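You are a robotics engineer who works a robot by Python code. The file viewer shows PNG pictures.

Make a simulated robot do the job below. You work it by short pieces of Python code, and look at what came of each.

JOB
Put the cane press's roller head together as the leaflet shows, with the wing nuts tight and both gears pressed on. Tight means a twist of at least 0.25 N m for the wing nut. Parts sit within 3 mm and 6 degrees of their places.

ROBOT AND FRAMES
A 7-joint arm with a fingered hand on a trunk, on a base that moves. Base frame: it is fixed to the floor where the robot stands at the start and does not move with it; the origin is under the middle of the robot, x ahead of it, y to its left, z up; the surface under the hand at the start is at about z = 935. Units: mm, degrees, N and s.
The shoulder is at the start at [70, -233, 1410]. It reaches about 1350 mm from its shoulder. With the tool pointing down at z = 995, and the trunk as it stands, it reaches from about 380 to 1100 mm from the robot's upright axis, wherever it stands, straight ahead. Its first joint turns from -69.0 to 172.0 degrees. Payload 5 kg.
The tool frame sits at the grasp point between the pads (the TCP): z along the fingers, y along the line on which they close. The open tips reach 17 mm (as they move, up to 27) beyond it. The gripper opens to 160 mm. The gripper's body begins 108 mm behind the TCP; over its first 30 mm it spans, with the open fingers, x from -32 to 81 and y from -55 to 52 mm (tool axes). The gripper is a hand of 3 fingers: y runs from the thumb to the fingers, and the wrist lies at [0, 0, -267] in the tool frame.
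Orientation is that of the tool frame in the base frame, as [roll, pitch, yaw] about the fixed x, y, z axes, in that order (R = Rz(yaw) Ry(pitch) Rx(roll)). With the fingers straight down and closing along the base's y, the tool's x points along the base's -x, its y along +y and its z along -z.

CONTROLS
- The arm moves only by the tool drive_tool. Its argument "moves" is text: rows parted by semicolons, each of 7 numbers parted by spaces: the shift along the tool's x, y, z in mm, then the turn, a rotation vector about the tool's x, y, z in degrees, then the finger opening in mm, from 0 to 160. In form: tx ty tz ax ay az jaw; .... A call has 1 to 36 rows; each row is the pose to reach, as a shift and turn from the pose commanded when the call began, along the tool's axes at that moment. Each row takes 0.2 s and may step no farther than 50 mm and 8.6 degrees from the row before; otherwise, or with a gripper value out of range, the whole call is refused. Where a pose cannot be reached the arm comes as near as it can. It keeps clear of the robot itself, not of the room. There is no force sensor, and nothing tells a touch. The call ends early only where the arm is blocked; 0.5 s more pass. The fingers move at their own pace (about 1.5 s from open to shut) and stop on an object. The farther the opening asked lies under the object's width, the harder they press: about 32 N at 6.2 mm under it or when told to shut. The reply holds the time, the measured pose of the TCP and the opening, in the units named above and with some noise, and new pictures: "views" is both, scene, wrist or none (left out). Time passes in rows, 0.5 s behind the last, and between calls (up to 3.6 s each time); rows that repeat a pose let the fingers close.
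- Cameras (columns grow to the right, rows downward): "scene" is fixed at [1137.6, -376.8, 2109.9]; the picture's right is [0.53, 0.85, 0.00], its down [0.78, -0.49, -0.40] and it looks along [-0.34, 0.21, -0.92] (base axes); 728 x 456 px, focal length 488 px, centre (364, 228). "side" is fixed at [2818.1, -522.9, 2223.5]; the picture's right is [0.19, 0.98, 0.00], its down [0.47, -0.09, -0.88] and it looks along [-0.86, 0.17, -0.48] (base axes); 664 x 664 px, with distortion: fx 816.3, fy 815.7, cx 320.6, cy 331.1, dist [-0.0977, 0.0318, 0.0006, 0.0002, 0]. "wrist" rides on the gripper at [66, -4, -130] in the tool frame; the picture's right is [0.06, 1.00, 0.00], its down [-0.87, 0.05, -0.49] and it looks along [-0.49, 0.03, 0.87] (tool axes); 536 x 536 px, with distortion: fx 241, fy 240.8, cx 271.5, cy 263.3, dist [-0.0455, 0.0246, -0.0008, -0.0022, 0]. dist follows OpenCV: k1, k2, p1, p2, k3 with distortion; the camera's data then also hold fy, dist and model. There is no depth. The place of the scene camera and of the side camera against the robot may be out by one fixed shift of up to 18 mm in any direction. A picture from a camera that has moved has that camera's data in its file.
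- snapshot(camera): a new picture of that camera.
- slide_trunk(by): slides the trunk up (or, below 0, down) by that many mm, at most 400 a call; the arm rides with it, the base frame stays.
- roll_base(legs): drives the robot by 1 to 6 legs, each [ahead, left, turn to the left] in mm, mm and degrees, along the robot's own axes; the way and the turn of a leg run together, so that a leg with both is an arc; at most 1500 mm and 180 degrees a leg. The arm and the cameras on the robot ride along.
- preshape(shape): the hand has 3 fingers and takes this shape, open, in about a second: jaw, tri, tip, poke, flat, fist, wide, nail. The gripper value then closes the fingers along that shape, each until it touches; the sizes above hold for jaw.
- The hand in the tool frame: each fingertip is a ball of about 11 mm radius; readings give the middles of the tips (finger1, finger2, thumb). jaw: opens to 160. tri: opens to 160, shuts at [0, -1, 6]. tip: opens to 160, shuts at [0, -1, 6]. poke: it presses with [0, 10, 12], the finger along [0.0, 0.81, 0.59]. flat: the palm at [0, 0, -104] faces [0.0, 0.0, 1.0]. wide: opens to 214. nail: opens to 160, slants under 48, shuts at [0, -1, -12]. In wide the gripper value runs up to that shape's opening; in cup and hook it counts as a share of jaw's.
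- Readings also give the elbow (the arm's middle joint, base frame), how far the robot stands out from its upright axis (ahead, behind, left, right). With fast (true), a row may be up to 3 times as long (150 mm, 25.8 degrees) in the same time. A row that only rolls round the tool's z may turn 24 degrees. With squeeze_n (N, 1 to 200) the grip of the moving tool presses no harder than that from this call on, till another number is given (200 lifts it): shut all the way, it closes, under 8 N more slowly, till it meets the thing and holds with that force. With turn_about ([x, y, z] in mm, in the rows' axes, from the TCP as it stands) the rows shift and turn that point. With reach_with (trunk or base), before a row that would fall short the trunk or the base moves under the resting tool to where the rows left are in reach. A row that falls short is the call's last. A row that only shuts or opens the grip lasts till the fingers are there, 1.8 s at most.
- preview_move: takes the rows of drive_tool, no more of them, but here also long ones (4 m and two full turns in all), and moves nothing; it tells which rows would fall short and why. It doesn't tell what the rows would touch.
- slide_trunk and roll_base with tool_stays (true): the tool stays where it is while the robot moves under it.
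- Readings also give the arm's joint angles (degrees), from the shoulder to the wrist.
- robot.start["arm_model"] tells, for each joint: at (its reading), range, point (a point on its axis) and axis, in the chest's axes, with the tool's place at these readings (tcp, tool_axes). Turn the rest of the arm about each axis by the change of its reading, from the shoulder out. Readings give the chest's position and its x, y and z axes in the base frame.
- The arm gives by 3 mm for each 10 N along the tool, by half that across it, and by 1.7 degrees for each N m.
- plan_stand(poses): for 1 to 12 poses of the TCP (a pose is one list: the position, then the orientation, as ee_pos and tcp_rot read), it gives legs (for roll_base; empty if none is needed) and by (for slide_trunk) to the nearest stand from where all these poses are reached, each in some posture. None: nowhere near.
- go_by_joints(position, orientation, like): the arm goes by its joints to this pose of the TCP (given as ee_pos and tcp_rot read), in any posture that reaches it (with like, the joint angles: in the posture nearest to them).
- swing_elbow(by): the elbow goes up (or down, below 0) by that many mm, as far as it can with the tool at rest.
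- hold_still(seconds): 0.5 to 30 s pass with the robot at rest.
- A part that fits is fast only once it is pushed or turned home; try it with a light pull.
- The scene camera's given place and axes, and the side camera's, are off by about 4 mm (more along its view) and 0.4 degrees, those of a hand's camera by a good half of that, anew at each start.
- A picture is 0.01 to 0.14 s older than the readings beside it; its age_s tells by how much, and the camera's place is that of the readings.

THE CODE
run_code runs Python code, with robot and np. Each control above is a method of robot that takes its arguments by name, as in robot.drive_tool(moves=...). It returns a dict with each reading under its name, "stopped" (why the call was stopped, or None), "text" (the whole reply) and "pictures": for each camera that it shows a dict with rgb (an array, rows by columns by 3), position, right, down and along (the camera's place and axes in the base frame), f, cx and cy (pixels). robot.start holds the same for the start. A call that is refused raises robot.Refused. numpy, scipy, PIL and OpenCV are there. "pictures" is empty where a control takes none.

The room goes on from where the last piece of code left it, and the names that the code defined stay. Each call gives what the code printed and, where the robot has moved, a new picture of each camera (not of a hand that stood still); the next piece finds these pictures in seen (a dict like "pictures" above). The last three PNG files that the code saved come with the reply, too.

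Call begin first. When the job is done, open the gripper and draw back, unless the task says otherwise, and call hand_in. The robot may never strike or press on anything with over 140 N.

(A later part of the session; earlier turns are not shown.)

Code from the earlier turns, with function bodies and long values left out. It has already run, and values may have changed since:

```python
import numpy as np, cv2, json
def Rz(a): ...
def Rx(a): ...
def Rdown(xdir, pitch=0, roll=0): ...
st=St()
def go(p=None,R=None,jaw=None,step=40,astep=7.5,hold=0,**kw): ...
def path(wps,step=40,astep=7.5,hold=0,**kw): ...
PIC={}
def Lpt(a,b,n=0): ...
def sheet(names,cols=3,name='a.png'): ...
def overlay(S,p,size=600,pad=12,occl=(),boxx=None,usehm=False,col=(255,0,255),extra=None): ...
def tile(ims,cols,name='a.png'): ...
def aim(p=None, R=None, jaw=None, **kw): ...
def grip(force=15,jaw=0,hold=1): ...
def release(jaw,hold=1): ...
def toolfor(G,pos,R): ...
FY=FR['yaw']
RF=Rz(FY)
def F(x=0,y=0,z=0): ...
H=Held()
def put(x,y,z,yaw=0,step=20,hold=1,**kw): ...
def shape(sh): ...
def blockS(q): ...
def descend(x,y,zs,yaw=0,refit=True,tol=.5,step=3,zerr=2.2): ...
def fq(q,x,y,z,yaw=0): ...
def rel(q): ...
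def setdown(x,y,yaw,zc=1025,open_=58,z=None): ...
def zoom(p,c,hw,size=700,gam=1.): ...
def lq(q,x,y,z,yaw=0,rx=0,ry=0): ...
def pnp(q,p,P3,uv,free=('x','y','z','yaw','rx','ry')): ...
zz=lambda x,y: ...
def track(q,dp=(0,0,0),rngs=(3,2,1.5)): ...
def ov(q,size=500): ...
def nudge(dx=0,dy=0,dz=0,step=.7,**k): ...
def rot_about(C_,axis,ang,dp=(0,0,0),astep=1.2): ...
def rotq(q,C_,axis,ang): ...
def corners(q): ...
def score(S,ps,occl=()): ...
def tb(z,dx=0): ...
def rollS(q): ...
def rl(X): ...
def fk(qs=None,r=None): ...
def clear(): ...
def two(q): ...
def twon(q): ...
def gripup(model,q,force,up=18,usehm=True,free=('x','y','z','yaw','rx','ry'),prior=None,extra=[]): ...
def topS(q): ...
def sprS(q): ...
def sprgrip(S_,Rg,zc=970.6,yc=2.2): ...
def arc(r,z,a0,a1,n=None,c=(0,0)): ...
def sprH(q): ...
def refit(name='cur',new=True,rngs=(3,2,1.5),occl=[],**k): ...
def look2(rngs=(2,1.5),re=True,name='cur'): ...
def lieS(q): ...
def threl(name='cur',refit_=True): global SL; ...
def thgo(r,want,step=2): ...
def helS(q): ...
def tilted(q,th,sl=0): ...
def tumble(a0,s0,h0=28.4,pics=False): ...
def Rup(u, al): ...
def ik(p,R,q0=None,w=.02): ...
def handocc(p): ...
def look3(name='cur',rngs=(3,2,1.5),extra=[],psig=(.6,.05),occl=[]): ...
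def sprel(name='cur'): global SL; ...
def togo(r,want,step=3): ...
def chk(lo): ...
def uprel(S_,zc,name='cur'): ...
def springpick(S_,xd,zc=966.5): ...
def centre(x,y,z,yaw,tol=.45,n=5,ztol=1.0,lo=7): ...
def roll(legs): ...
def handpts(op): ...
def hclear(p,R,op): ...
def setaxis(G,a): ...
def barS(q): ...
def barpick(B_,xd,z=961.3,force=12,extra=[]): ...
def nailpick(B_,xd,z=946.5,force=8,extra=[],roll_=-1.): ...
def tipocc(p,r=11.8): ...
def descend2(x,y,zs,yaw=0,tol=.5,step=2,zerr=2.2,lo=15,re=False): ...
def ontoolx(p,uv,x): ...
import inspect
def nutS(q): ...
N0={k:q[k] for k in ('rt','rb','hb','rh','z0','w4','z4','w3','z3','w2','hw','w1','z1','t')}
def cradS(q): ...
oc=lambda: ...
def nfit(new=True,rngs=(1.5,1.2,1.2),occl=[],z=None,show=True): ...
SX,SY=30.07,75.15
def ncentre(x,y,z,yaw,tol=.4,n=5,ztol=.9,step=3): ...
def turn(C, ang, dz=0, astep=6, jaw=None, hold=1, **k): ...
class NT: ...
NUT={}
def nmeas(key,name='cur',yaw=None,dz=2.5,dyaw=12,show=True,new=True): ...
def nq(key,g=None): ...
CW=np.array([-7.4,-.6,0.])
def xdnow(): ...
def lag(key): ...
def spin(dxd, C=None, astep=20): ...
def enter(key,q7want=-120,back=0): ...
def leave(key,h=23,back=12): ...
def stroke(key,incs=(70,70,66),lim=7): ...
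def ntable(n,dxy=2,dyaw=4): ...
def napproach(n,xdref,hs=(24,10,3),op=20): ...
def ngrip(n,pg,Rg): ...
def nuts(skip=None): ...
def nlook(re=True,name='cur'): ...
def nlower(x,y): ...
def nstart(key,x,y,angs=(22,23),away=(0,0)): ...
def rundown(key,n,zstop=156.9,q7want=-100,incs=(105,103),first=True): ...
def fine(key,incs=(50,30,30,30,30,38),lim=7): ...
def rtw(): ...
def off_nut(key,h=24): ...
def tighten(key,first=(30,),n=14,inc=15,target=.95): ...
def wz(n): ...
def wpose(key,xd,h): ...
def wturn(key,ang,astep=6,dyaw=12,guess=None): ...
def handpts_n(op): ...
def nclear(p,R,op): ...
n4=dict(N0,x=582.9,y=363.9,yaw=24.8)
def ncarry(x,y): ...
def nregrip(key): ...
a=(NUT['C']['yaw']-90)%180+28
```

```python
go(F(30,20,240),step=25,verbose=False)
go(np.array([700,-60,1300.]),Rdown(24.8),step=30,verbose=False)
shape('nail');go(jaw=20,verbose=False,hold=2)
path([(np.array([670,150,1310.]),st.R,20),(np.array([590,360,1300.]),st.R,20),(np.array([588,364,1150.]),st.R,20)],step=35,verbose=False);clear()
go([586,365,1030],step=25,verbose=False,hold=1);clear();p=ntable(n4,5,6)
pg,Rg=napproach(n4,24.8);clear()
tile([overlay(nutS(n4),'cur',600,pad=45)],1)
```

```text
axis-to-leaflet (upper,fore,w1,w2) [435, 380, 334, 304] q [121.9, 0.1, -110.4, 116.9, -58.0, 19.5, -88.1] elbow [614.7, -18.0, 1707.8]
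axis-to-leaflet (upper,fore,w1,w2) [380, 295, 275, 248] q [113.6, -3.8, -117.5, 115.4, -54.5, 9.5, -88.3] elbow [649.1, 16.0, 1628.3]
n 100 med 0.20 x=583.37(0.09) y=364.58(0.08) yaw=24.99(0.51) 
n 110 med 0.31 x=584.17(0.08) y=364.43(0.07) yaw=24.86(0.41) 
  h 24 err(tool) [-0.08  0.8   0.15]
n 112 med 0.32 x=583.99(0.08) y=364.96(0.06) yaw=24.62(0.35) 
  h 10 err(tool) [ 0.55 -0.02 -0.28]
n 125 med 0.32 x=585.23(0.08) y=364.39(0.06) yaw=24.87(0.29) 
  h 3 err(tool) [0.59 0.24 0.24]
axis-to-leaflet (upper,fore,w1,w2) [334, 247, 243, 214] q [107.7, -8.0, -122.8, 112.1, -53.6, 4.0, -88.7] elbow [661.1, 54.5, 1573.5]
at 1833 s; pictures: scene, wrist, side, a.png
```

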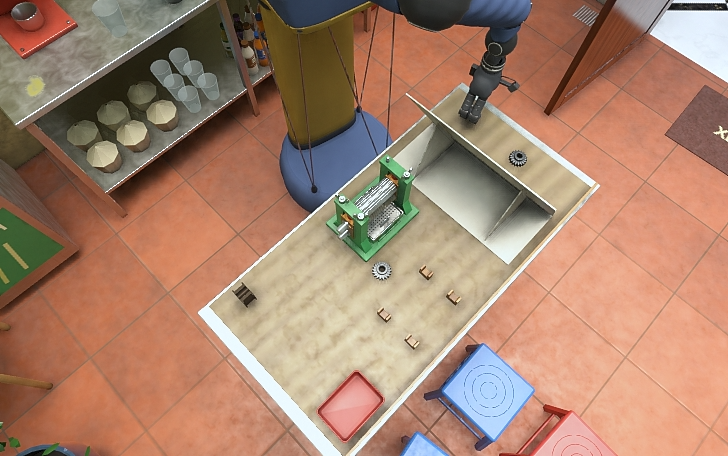

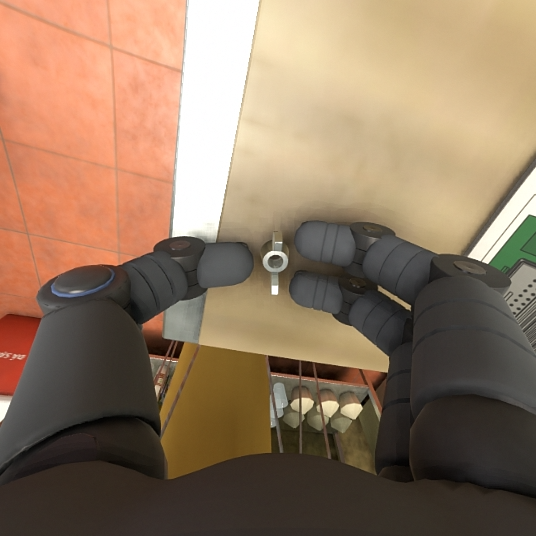

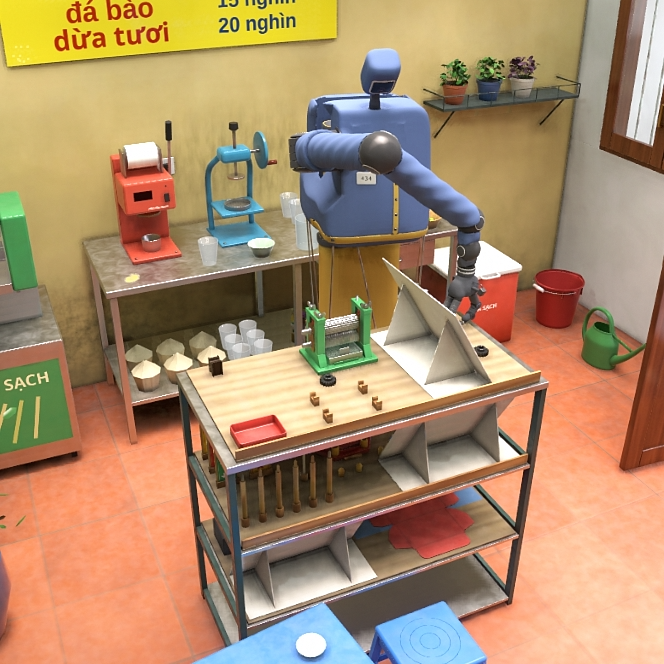

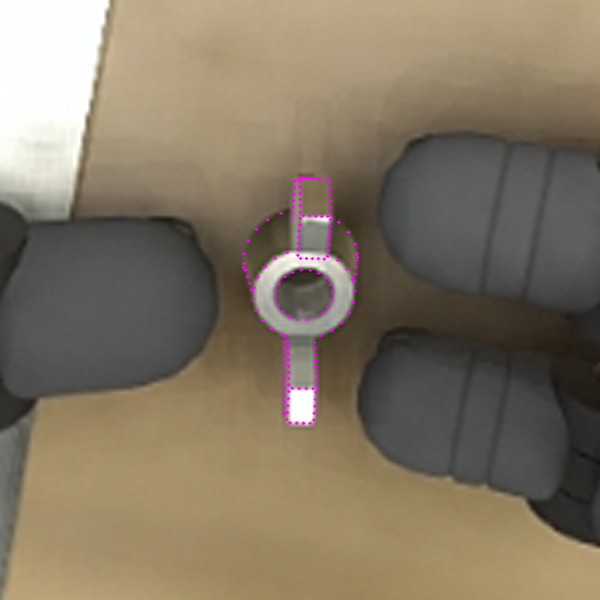

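```python
ngrip(n4,pg,Rg)
assert abs(H.G[0][0])<1.0 and np.abs(np.degrees(H.G[1][:2,2])).max()<3 and st.last['opening']>4.2
go(st.p+[25,-12,12],step=10,verbose=False);chk(3)
ncarry(-SX,SY)
assert max(abs(H.loc[0]+SX),abs(H.loc[1]-SY))<.8
nlower(-SX,SY)
```

```text
n 123 med 0.35 x=583.52(0.08) y=363.80(0.06) yaw=24.81(0.26) 
pressed: tcp [582.96 364.97 942.81] cmd 941.5177919108727 tips above table [6.41 7.79 9.37]
grip: open 6.7 tips [ 14.7  12.  -11.1 -15.5  12.9 -12.5  -0.4 -16.3 -12.5] pos err [-0.6  -1.16  0.98]
tcp z 942.9011179727623
 G [-0.61  1.63 -3.6 ] yaw 0.7 rx 0.5 ry 0.0 open 7.1
 G [-0.63  1.63 -3.6 ] yaw 0.7 rx 0.5 ry -0.1 open 7.1
 G [-0.71  1.65 -3.6 ] yaw 0.8 rx 0.5 ry -0.1 open 7.1
[65.1, 92.4, 126.5, 77.1, 112.4, 53.5, 30.5, 38.2]
 nut [-31.59  73.76 192.62] yaw 177.7 tilt [-0.29 -0.87] | G [-0.37  1.51] Gtilt [-0.18  0.45] off [-1.85 -1.53 -2.38] open 5.1
 nut [-30.79  75.28 180.63] yaw -179.8 tilt [ 1.27 -0.76] | G [-0.3   1.43] Gtilt [1.08 1.03] off [-2.65 -1.47 -1.75] open 5.3
 nut [-30.06  75.77 171.03] yaw -178.6 tilt [-1.69  0.69] | G [0.04 1.68] Gtilt [-0.37  0.29] off [-2.99 -0.6  -2.72] open 5.0
 nut [-30.26  74.97 173.03] yaw 179.7 tilt [ 0.22 -1.48] | G [0.01 1.24] Gtilt [-0.15  1.78] off [-3.14 -1.24 -1.69] open 5.0
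 nut [-30.2   75.14 171.98] yaw 179.8 tilt [ 0.2  -0.08] | G [0.08 1.25] Gtilt [-0.28  1.81] off [-3.35 -1.22 -1.7 ] open 5.0
True
 nut [-30.96  75.7  170.34] yaw 179.7 tilt [1.02 1.56] | G [-0.46  1.23] Gtilt [0.54 0.16] off [-3.57 -0.69 -1.35] open 5.1
 nut [-31.18  75.51 168.22] yaw 179.8 tilt [0.99 1.57] | G [-0.47  1.23] Gtilt [0.55 0.18] off [-4.14 -0.56 -1.97] open 5.1
 nut [-29.79  74.55 167.42] yaw 179.8 tilt [1.32 1.83] | G [-0.6   1.33] Gtilt [ 0.85 -0.09] off [-2.98 -1.2  -1.28] open 5.3
 nut [-29.97  75.15 165.21] yaw 179.8 tilt [1.17 2.54] | G [-0.53  1.31] Gtilt [ 0.71 -0.77] off [-3.06 -0.98 -1.48] open 5.3
 nut [-29.91  75.04 164.41] yaw 179.9 tilt [1.23 2.49] | G [-0.58  1.29] Gtilt [ 0.76 -0.72] off [-2.89 -1.1  -0.28] open 5.3
 nut [-30.15  74.85 161.97] yaw 179.7 tilt [1.25 2.51] | G [-0.91  1.29] Gtilt [ 0.75 -0.78] off [-2.71 -1.36 -1.22] open 5.3
 nut [-30.69  74.79 160.24] yaw -178.6 tilt [0.29 2.37] | G [-1.13  1.43] Gtilt [-0.1  -0.67] off [-3.07 -1.45 -1.76] open 5.4
held at 160.2359644504844
at 1856 s; pictures: scene, wrist, side, a.png
```

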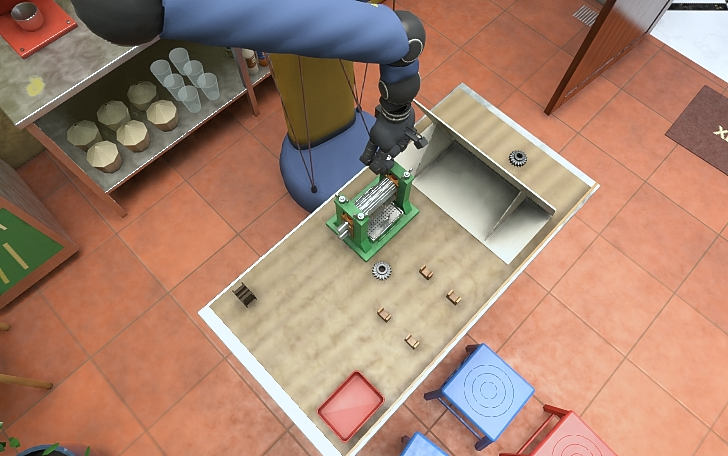

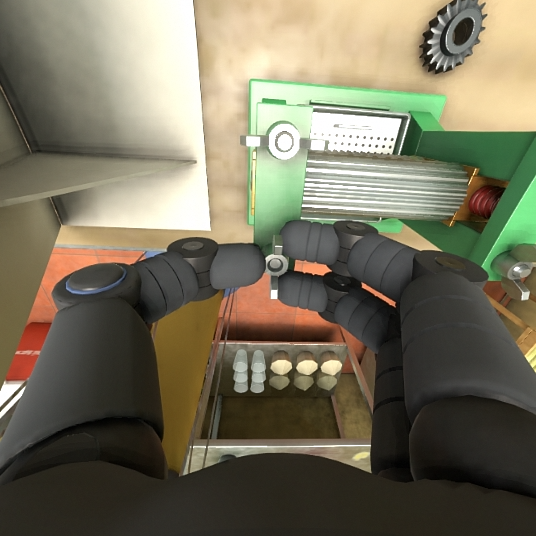

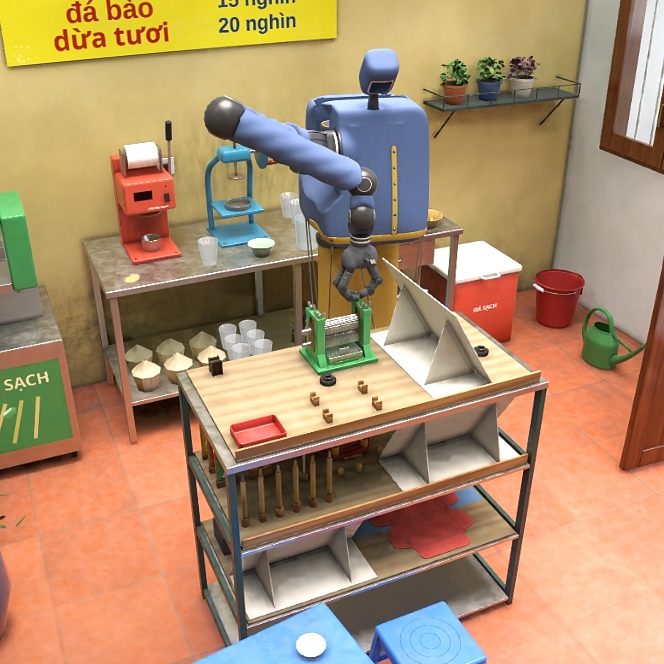

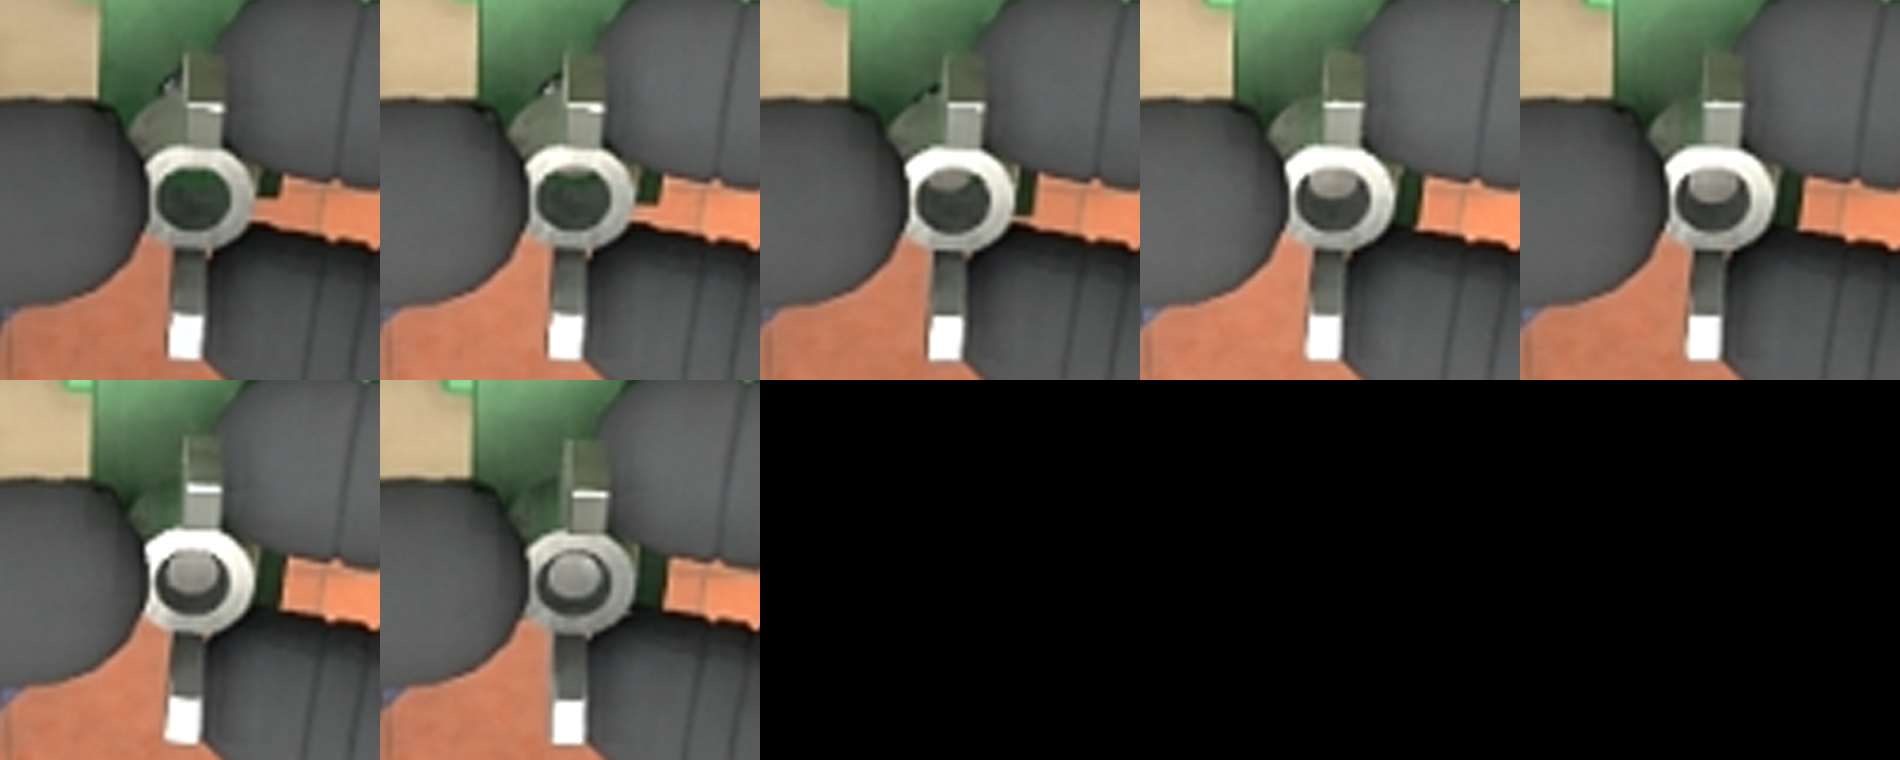

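```python
release(18,hold=3);H.model=None
NUT['D']=dict(x=-SX,y=SY,z=161.4,yaw=180.)
nmeas('D');a=nmeas.im;assert NUT['D']['z']<162.2
nregrip('D');nstart('D',-SX,SY,angs=(22,21),away=(0,-60))
```

```text
release: open 16.2
 nut D z 161.38 yaw 179.5 d -0.02 0.06 score 5.83 off [-2.19 -1.39 -1.62] q7 -107.4
[0.21 0.2  0.18]
grip: open 4.9 tips [ 14.9  12.3 -11.6 -14.6  11.4 -10.9   0.9 -15.8 -12.7] pos err [-0.73 -2.18 -1.09]
 nut [-30.02  75.14 161.7 ] yaw 179.4 tilt [-0.02  0.17] | G [0.25 1.23] Gtilt [ 0.21 -1.17] off [-2.38 -1.57 -1.31] open 4.9
 nut [-29.95  75.12 161.63] yaw 179.4 tilt [-0.03  0.16] | G [0.25 1.23] Gtilt [ 0.21 -1.17] off [-2.3  -1.6  -0.38] open 4.9
 nut [-29.99  75.82 161.19] yaw 157.7 tilt [ 0.15 -0.2 ] | G [0.25 1.23] Gtilt [ 0.21 -1.17] off [-2.31 -0.82 -0.71] open 5.0
 nut [-30.66  75.18 162.02] yaw 136.8 tilt [ 0.15 -0.22] | G [0.25 1.23] Gtilt [ 0.21 -1.17] off [-2.92 -1.45  0.22] open 5.0
release: open 16.4
 nut D z 161.72 yaw 140.5 d 0.18 0.15 score 6.41 off [-2.58 -0.38 -1.48] q7 -68.3
at 1874 s; pictures: scene, wrist, side, a.png
```

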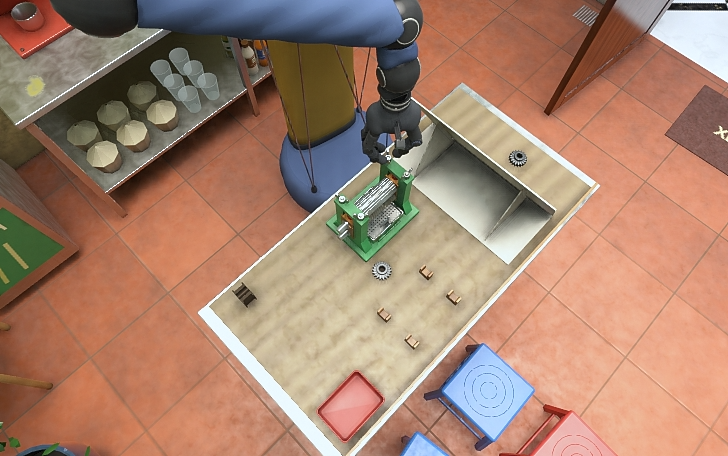

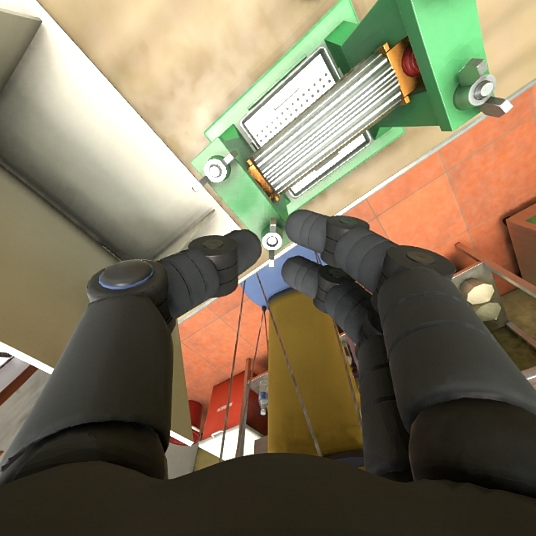

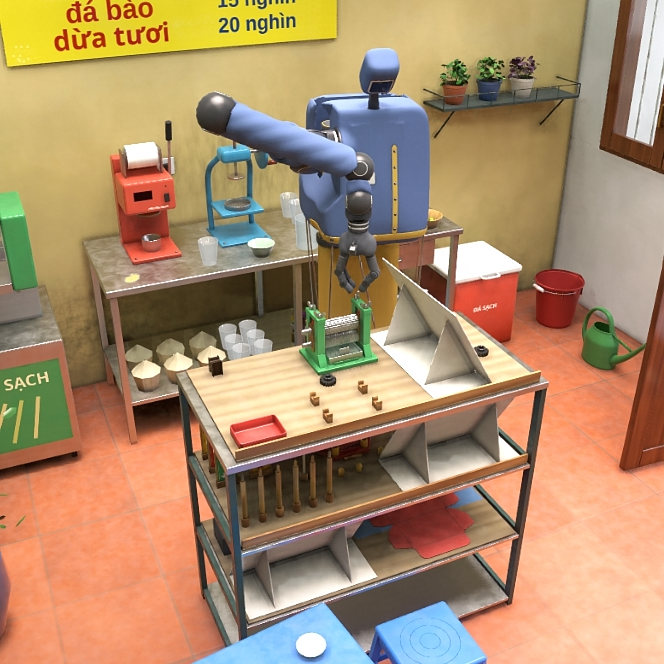

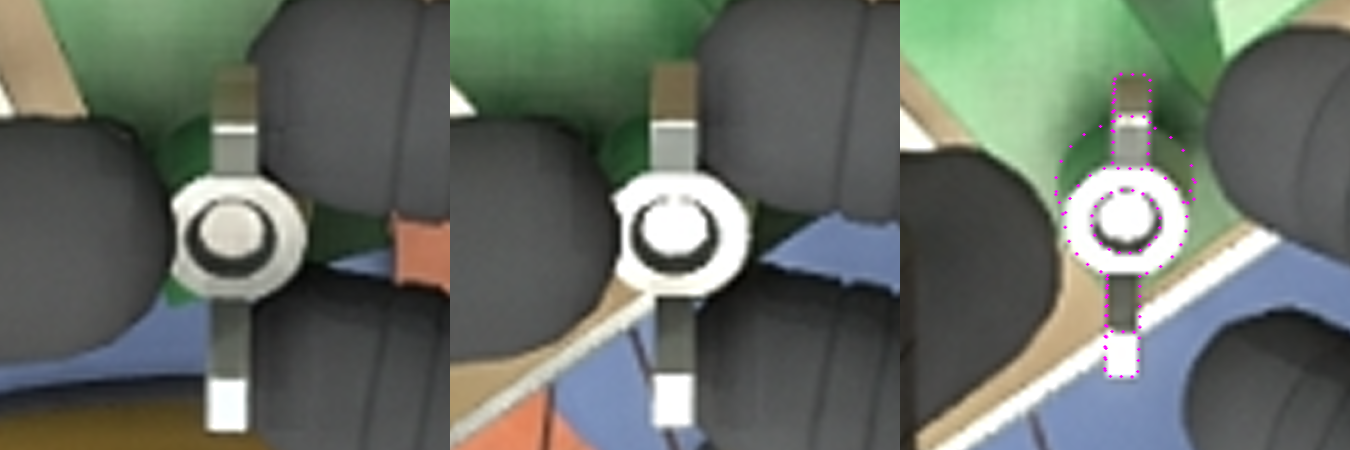

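```python
rundown('D',4,q7want=-80,incs=(70,70,68));tile([nmeas.im],1)
```

```text
D entered at z 161.70 yaw 141.0; after: sum 181 lag 2.6
D entered at z 160.90 yaw 140.5; after: sum 360 lag 3.7
D entered at z 160.37 yaw 141.0; after: sum 540 lag 2.9
D entered at z 159.83 yaw 141.0; after: sum 721 lag 2.1
at 1942 s; pictures: scene, wrist, side, a.png
```

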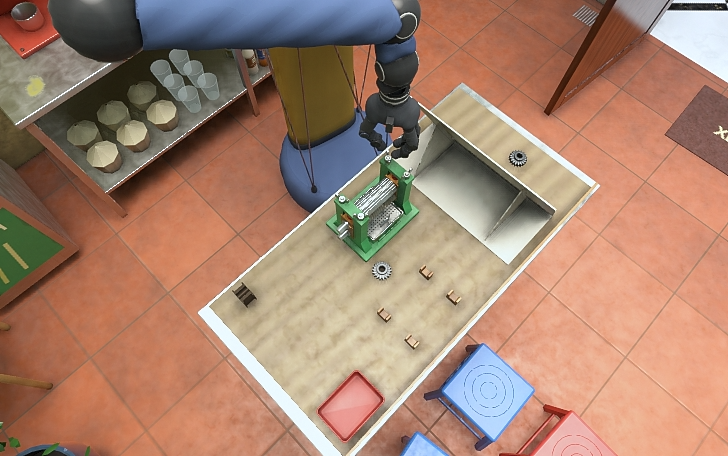

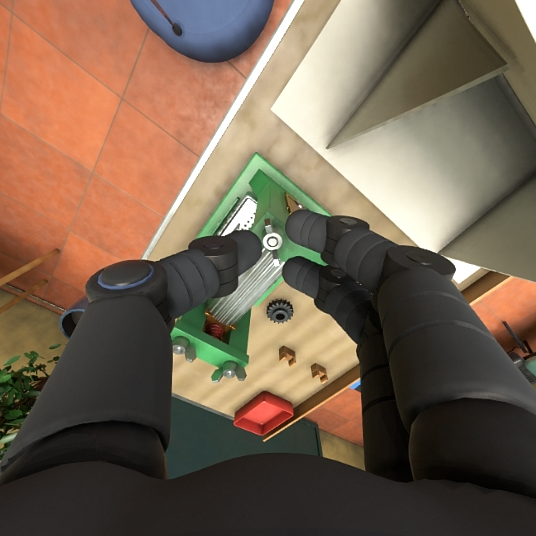

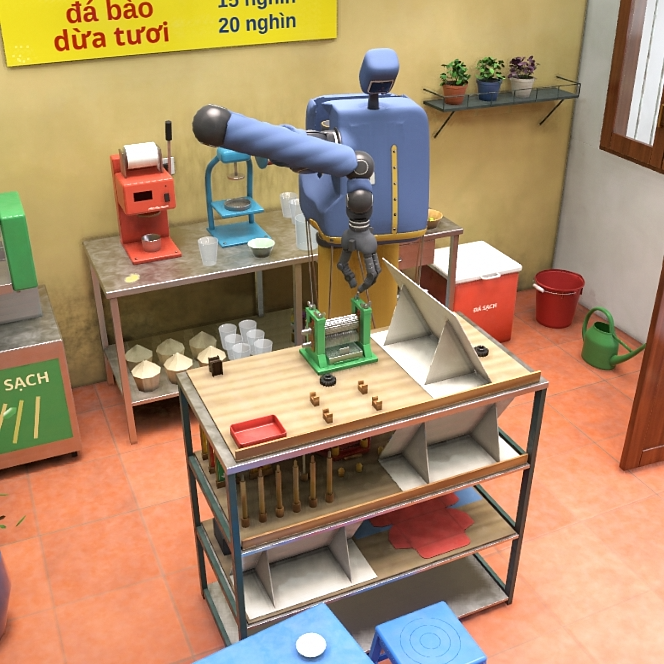

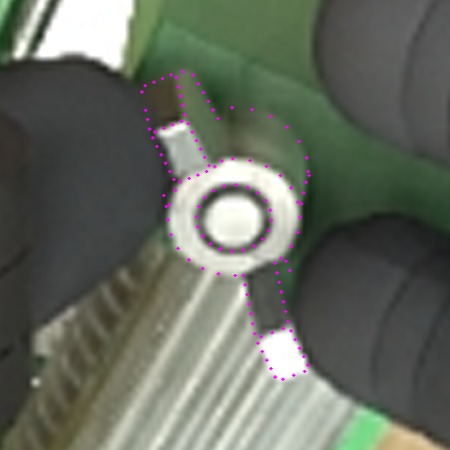

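```python
rundown('D',3,q7want=-80,incs=(70,70,68))
enter('D',-80);fine('D',(70,50,30,30,28),lim=8);tile(fine.ims[-3:],3)
```

```text
D entered at z 159.09 yaw 139.9; after: sum 900 lag 4.1
D entered at z 158.61 yaw 140.3; after: sum 1080 lag 3.1
D entered at z 158.06 yaw 140.0; after: sum 1261 lag 1.7
 nut D z 157.34 yaw -1121.3 d 0.10 0.05 score 6.72 off [-4.   -1.36 -1.06] q7 -67.9
 entered, error [ 0.27  0.36 -0.3 ] lag -25.4
 hand +70 nut +40.8 (sum 1302) z 158.02 lag 3.4 | twist -0.02 open 11.6 q7 1.5
 hand +50 nut +50.4 (sum 1352) z 157.18 lag 3.0 | twist -0.02 open 12.7 q7 52.1
 hand +30 nut +30.9 (sum 1383) z 156.70 lag 2.3 | twist -0.12 open 12.5 q7 82.7
 hand +30 nut +26.5 (sum 1410) z 156.56 lag 5.8 | twist -0.12 open 12.4 q7 113.1
 hand +28 nut +24.7 (sum 1434) z 156.53 lag 8.7 | twist 0.18 open 13.3 q7 140.3
resistance
at 2014 s; pictures: scene, wrist, side, a.png
```

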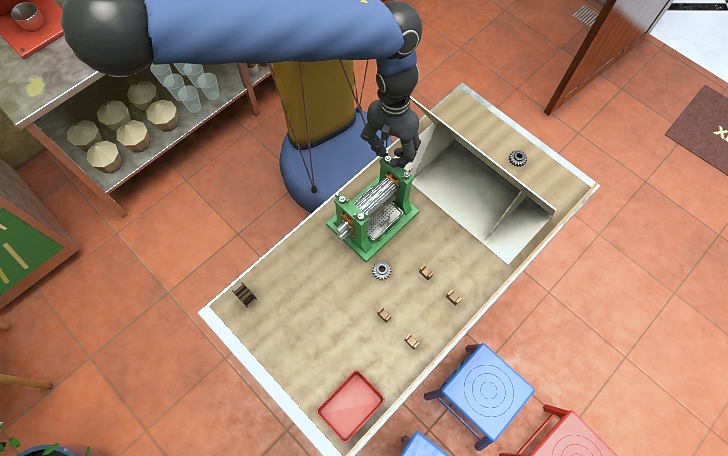

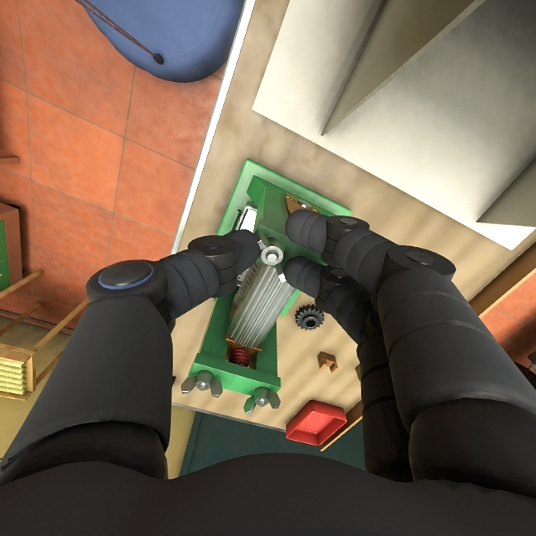

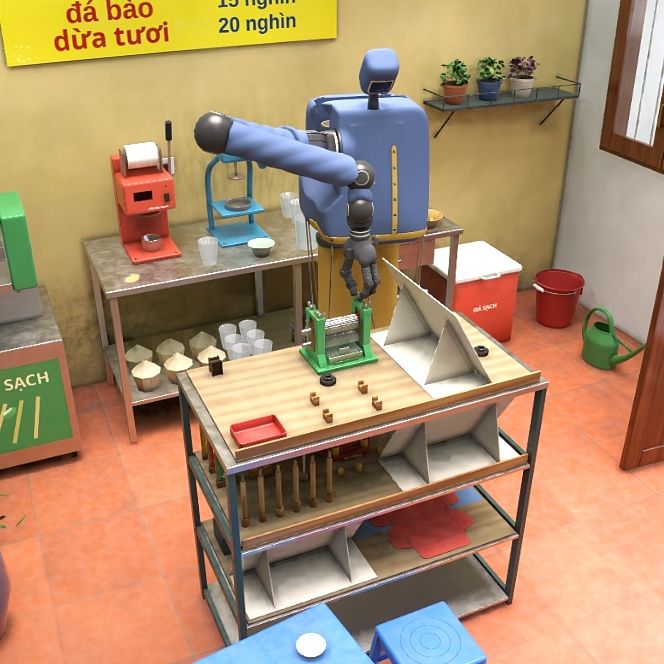

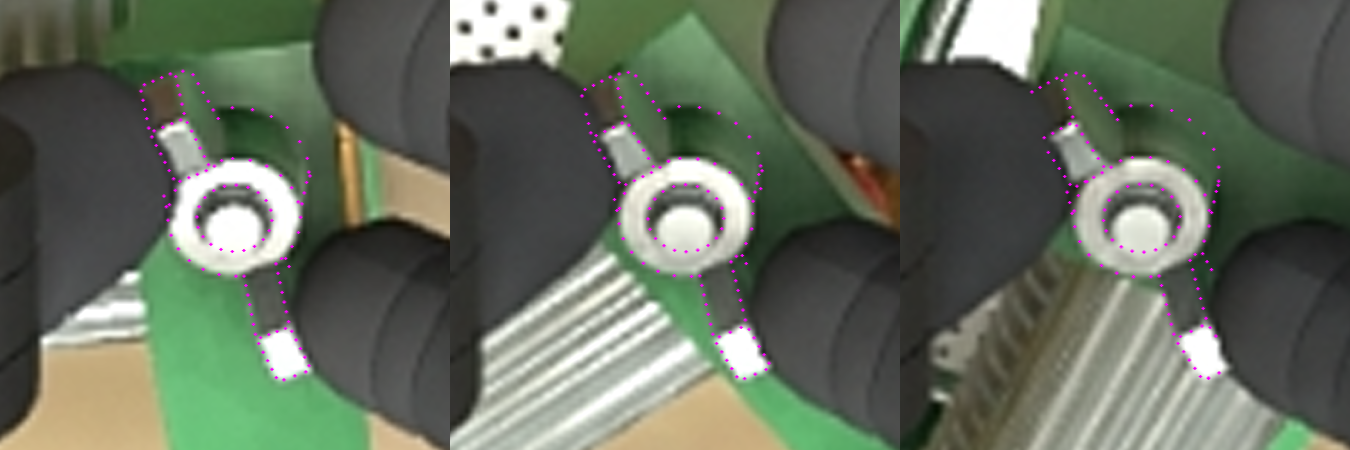

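```python
turn(st.p+st.R@CW,-14,astep=4);off_nut('D')
enter('D',-80);tw=tighten('D',first=(30,),target=.85,n=8)
turn(st.p+st.R@CW,-16,astep=4);off_nut('D')
```

```text
free twist -0.32 yaw 145.5 z 156.36
 nut D z 156.66 yaw -1294.2 d 0.11 0.17 score 6.29 off [-2.15 -1.43 -0.96] q7 -74.5
 nut D z 156.67 yaw -1294.3 d 0.16 0.18 score 6.34 off [-2.79 -2.29 -0.74] q7 -74.6
 entered, error [-0.64 -0.86  0.2 ] lag -24.7
 hand +30 nut +0.9 (sum 1435) z 157.00 lag 4.3 | twist -0.24 open 13.5 q7 -44.4
 hand +15 nut +7.7 (sum 1443) z 156.95 lag 11.0 | twist 0.46 open 13.0 q7 -30.2
    read twist 0.46
 hand +15 nut +16.3 (sum 1459) z 157.44 lag 9.8 | twist 0.26 open 12.6 q7 -15.1
    read twist 0.26
 hand +15 nut +14.7 (sum 1474) z 157.34 lag 9.9 | twist 0.46 open 13.5 q7 -0.3
    read twist 0.46
 hand +15 nut +14.1 (sum 1488) z 157.23 lag 10.7 | twist 0.56 open 12.8 q7 14.7
    read twist 0.56
 hand +15 nut +14.2 (sum 1502) z 156.93 lag 11.4 | twist 0.66 open 13.4 q7 29.9
    read twist 0.66
 hand +15 nut +14.4 (sum 1517) z 156.71 lag 11.8 | twist 0.96 open 12.3 q7 44.7
    read twist 0.96
 hand +15 nut +14.0 (sum 1531) z 156.77 lag 12.9 | twist 0.86 open 13.1 q7 60.0
    read twist 0.86
free twist -0.04 yaw 49.8 z 156.28
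at 2046 s; pictures: scene, wrist, side, a.png
```

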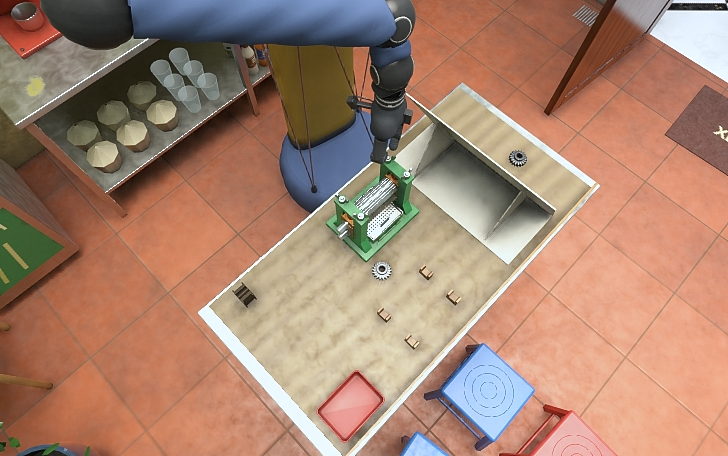

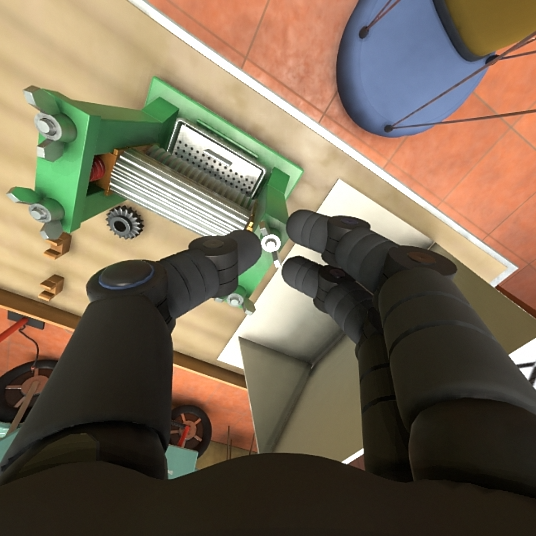

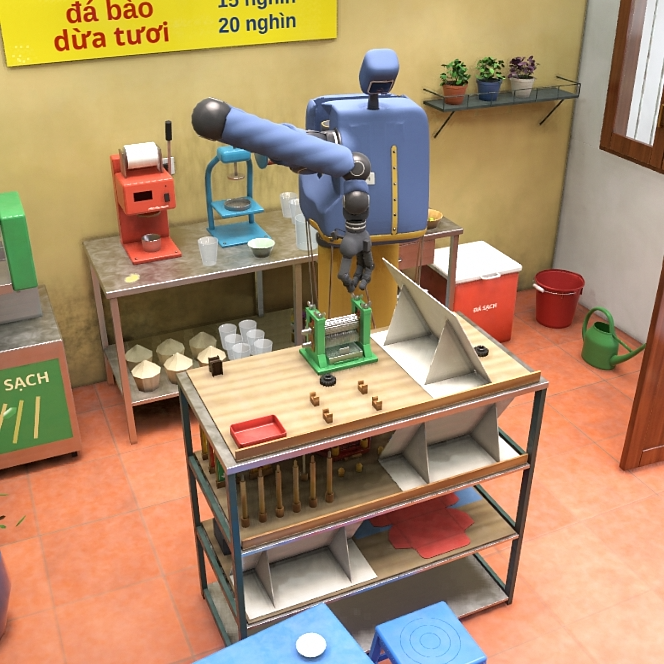

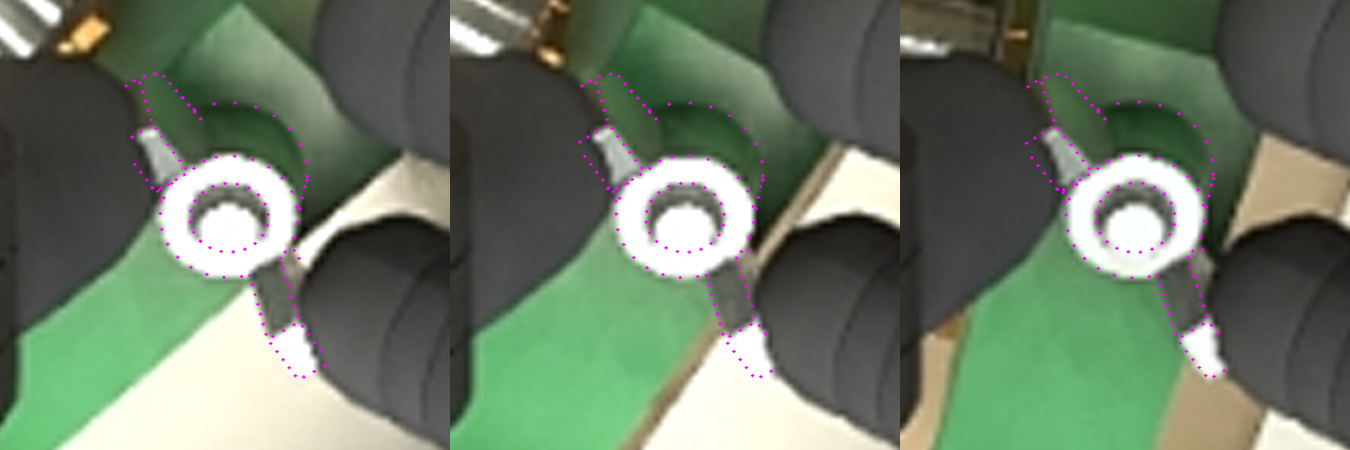

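```python
aim(*wpose('C',xdnow(),24),verbose=False,step=20,hold=1)
enter('C',-30);ok=fine('C',(60,40,30,25),lim=8)
turn(st.p+st.R@CW,-14,astep=4);off_nut('C')
enter('C',-80);tw=tighten('C',first=(30,),target=.85,n=9)
turn(st.p+st.R@CW,-16,astep=4);off_nut('C')
```

```text
nut C z 157.83 yaw -1169.2 d 0.12 -0.02 score 6.70 off [-3.15 -1.14 -1.14] q7 -23.9
 nut C z 157.67 yaw -1169.2 d 0.04 -0.03 score 6.59 off [-3.33 -1.62 -0.57] q7 -24.1
 entered, error [-0.18 -0.48  0.73] lag -25.0
 hand +60 nut +31.5 (sum 1342) z 156.99 lag 3.4 | twist -0.05 open 13.8 q7 36.2
 hand +40 nut +42.2 (sum 1384) z 156.37 lag 1.4 | twist -0.35 open 12.9 q7 76.6
 hand +30 nut +30.2 (sum 1415) z 156.56 lag 0.9 | twist -0.05 open 10.4 q7 106.2
 hand +25 nut +19.8 (sum 1434) z 156.74 lag 6.1 | twist -0.15 open 10.1 q7 131.3
free twist 0.05 yaw 147.5 z 156.44
 nut C z 155.83 yaw -1292.3 d -0.03 -0.07 score 6.02 off [-2.99 -1.85 -1.38] q7 -80.4
 nut C z 156.20 yaw -1292.5 d 0.02 -0.07 score 6.32 off [-2.71 -1.76 -0.88] q7 -80.2
 entered, error [0.29 0.09 0.12] lag -24.7
 hand +30 nut +0.1 (sum 1435) z 156.68 lag 5.6 | twist -0.38 open 13.0 q7 -50.5
 hand +15 nut +11.0 (sum 1446) z 156.76 lag 9.1 | twist 0.12 open 13.0 q7 -36.1
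    read twist 0.12
 hand +15 nut +14.8 (sum 1460) z 156.83 lag 9.2 | twist 0.12 open 13.0 q7 -21.0
    read twist 0.12
 hand +15 nut +14.1 (sum 1474) z 156.93 lag 10.1 | twist 0.12 open 13.1 q7 -5.9
    read twist 0.12
 hand +15 nut +14.0 (sum 1489) z 157.01 lag 10.7 | twist 0.42 open 13.0 q7 9.1
    read twist 0.42
 hand +15 nut +14.3 (sum 1503) z 157.02 lag 11.3 | twist 0.62 open 13.0 q7 23.9
    read twist 0.62
 hand +15 nut +14.2 (sum 1517) z 157.01 lag 12.0 | twist 0.72 open 13.5 q7 38.9
    read twist 0.72
 hand +15 nut +14.8 (sum 1532) z 156.71 lag 12.2 | twist 0.72 open 13.0 q7 54.1
    read twist 0.72
 hand +15 nut +14.1 (sum 1546) z 156.33 lag 12.8 | twist 1.12 open 13.1 q7 69.1
    read twist 1.12
free twist -0.18 yaw 36.5 z 156.67
at 2095 s; pictures: scene, wrist, side, a.png
```

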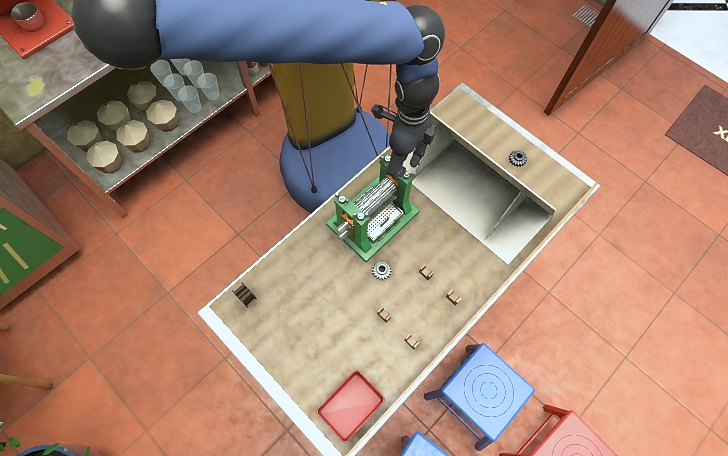

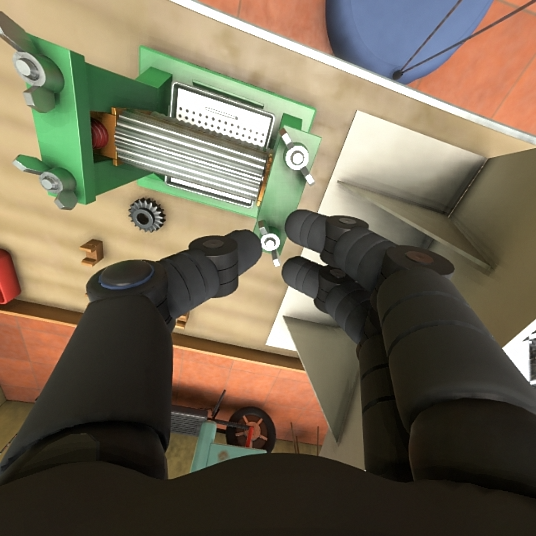

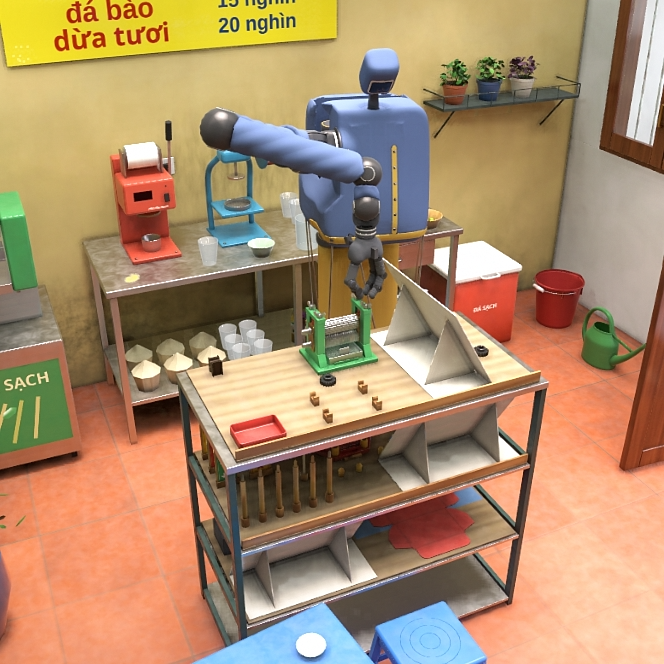

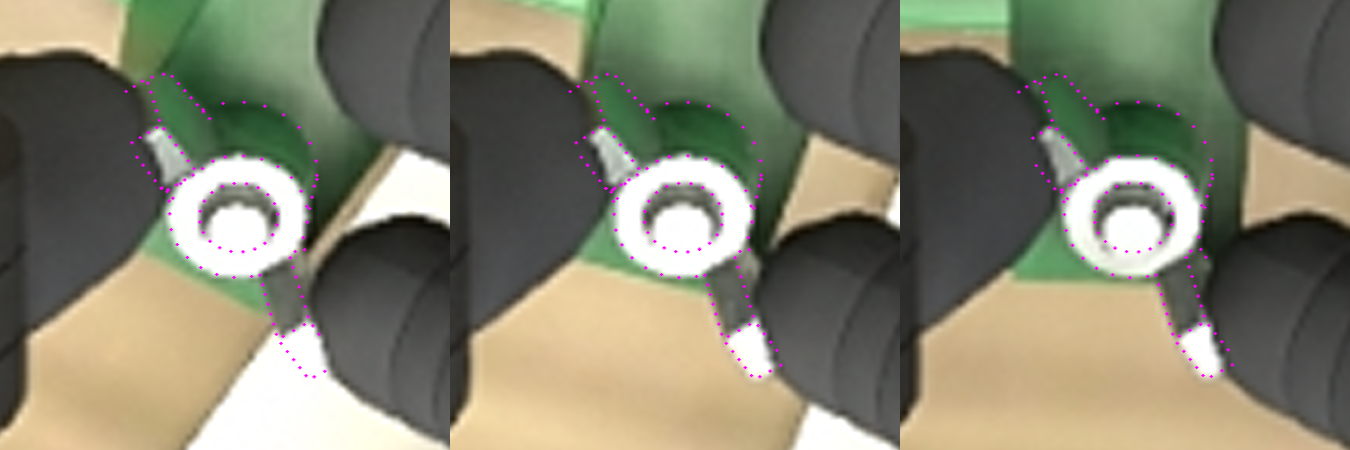

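```python
def proof(key,q7w):
    enter(key,q7w);y0=NUT[key]['yaw'];wturn(key,20,astep=4,dyaw=4,guess=0);t0=rtw();ts=[]
    for a in (10,3,2,2):
        wturn(key,a,astep=1.5,dyaw=4,guess=0);ts.append(rtw())
        if ts[-1]-t0>.62 or y0-NUT[key]['yaw']>3: break
    turn(st.p+st.R@CW,-14,astep=4);t=off_nut(key);print(key,'wind-up %.2f / %.2f deg, nut moved %.1f'%(ts[-1]-t0,ts[-1]-t,y0-NUT[key]['yaw']))
WH=1.5
aim(*wpose('D',xdnow(),24),verbose=False,step=20,hold=1);proof('D',0)
aim(*wpose('B',xdnow(),26),verbose=False,step=20,hold=1);proof('B',50);WH=0
```

```text
nut D z 157.29 yaw -1390.1 d -0.04 0.05 score 6.49 off [-2.31 -1.11 -0.93] q7 21.3
 entered, error [ 0.47 -0.42  0.24] lag -24.9
 hand +20 nut -0.4 (sum 1530) z 156.46 lag -4.5 | twist -0.31 open 13.1 q7 41.5
 hand +10 nut +0.5 (sum 1531) z 156.62 lag 4.6 | twist 0.09 open 13.1 q7 51.4
 hand +3 nut -0.2 (sum 1530) z 156.70 lag 8.1 | twist -0.21 open 13.5 q7 54.6
 hand +2 nut -0.1 (sum 1530) z 156.46 lag 10.2 | twist -0.11 open 13.9 q7 56.6
 hand +2 nut +0.2 (sum 1530) z 156.56 lag 11.6 | twist 0.29 open 12.6 q7 58.2
free twist -0.31 yaw 49.8 z 156.38
D wind-up 0.60 / 0.60 deg, nut moved 0.1
 nut B z 156.05 yaw -1425.9 d -0.02 0.16 score 6.54 off [-3.14 -1.89 -1.24] q7 38.5
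 nut B z 156.02 yaw -1426.1 d -0.04 0.20 score 6.46 off [-2.83 -1.95 -0.95] q7 38.5
 entered, error [ 0.31 -0.05  0.31] lag -25.4
 hand +20 nut -0.2 (sum 1565) z 156.12 lag -5.2 | twist -0.09 open 13.4 q7 58.6
 hand +10 nut +0.4 (sum 1565) z 155.86 lag 4.4 | twist -0.09 open 13.6 q7 68.6
 hand +3 nut +0.1 (sum 1565) z 156.07 lag 7.4 | twist -0.19 open 12.1 q7 71.9
 hand +2 nut -0.5 (sum 1565) z 156.05 lag 9.9 | twist 0.01 open 14.4 q7 73.8
 hand +2 nut +0.2 (sum 1565) z 156.23 lag 11.3 | twist 0.31 open 13.8 q7 75.5
free twist -0.39 yaw 14.0 z 156.03
B wind-up 0.40 / 0.70 deg, nut moved -0.1
at 2126 s; pictures: scene, wrist, side
```

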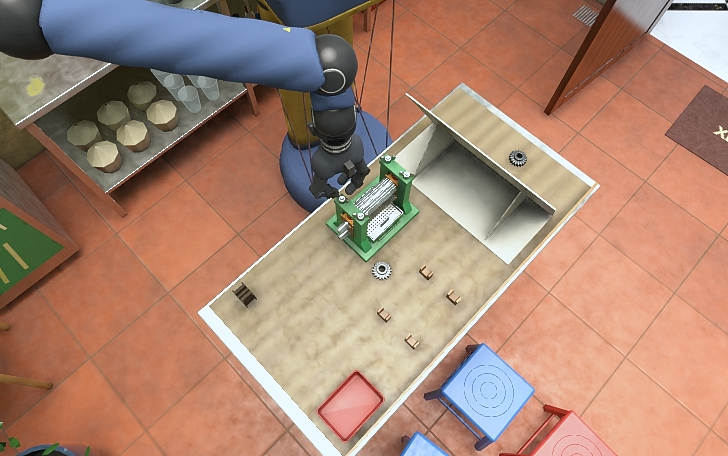

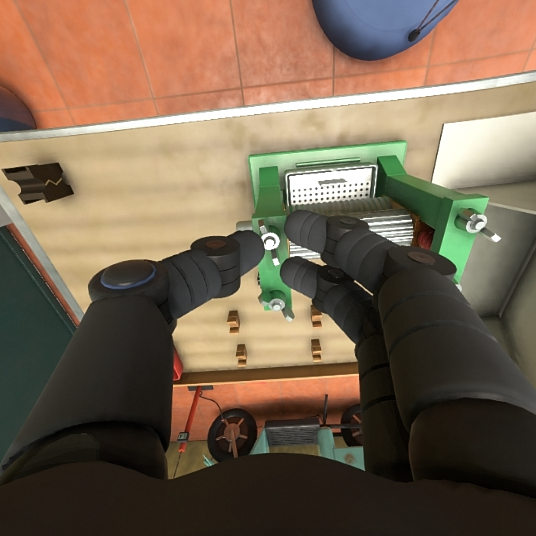

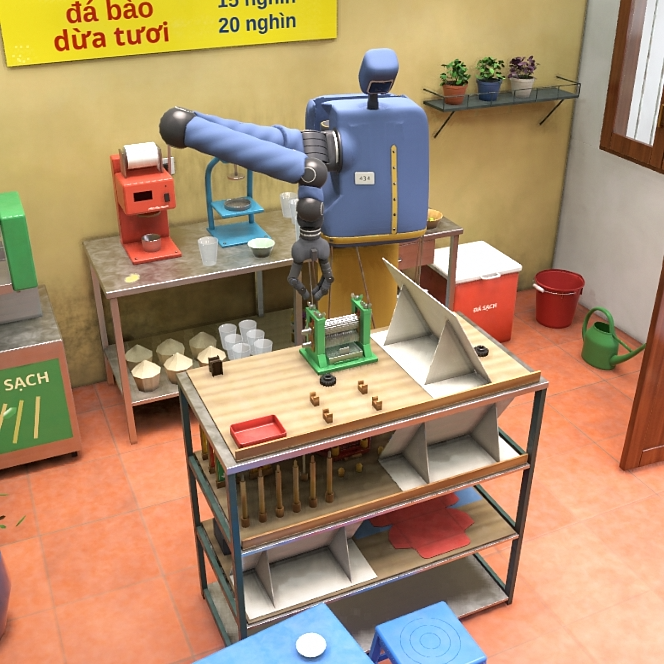

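```python
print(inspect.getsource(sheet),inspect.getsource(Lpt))
tile([np.asarray(PIC[k]['rgb']).astype(np.uint8) for k in ('La290','La350','Lb355','Lb290','Lc230','Lc320')],3)
```

```text
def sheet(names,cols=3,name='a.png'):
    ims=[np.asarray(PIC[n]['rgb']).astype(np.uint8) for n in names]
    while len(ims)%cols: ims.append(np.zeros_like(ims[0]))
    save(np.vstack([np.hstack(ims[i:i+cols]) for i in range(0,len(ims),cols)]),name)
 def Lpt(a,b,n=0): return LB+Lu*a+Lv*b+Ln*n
at 2126 s; pictures: a.png
```

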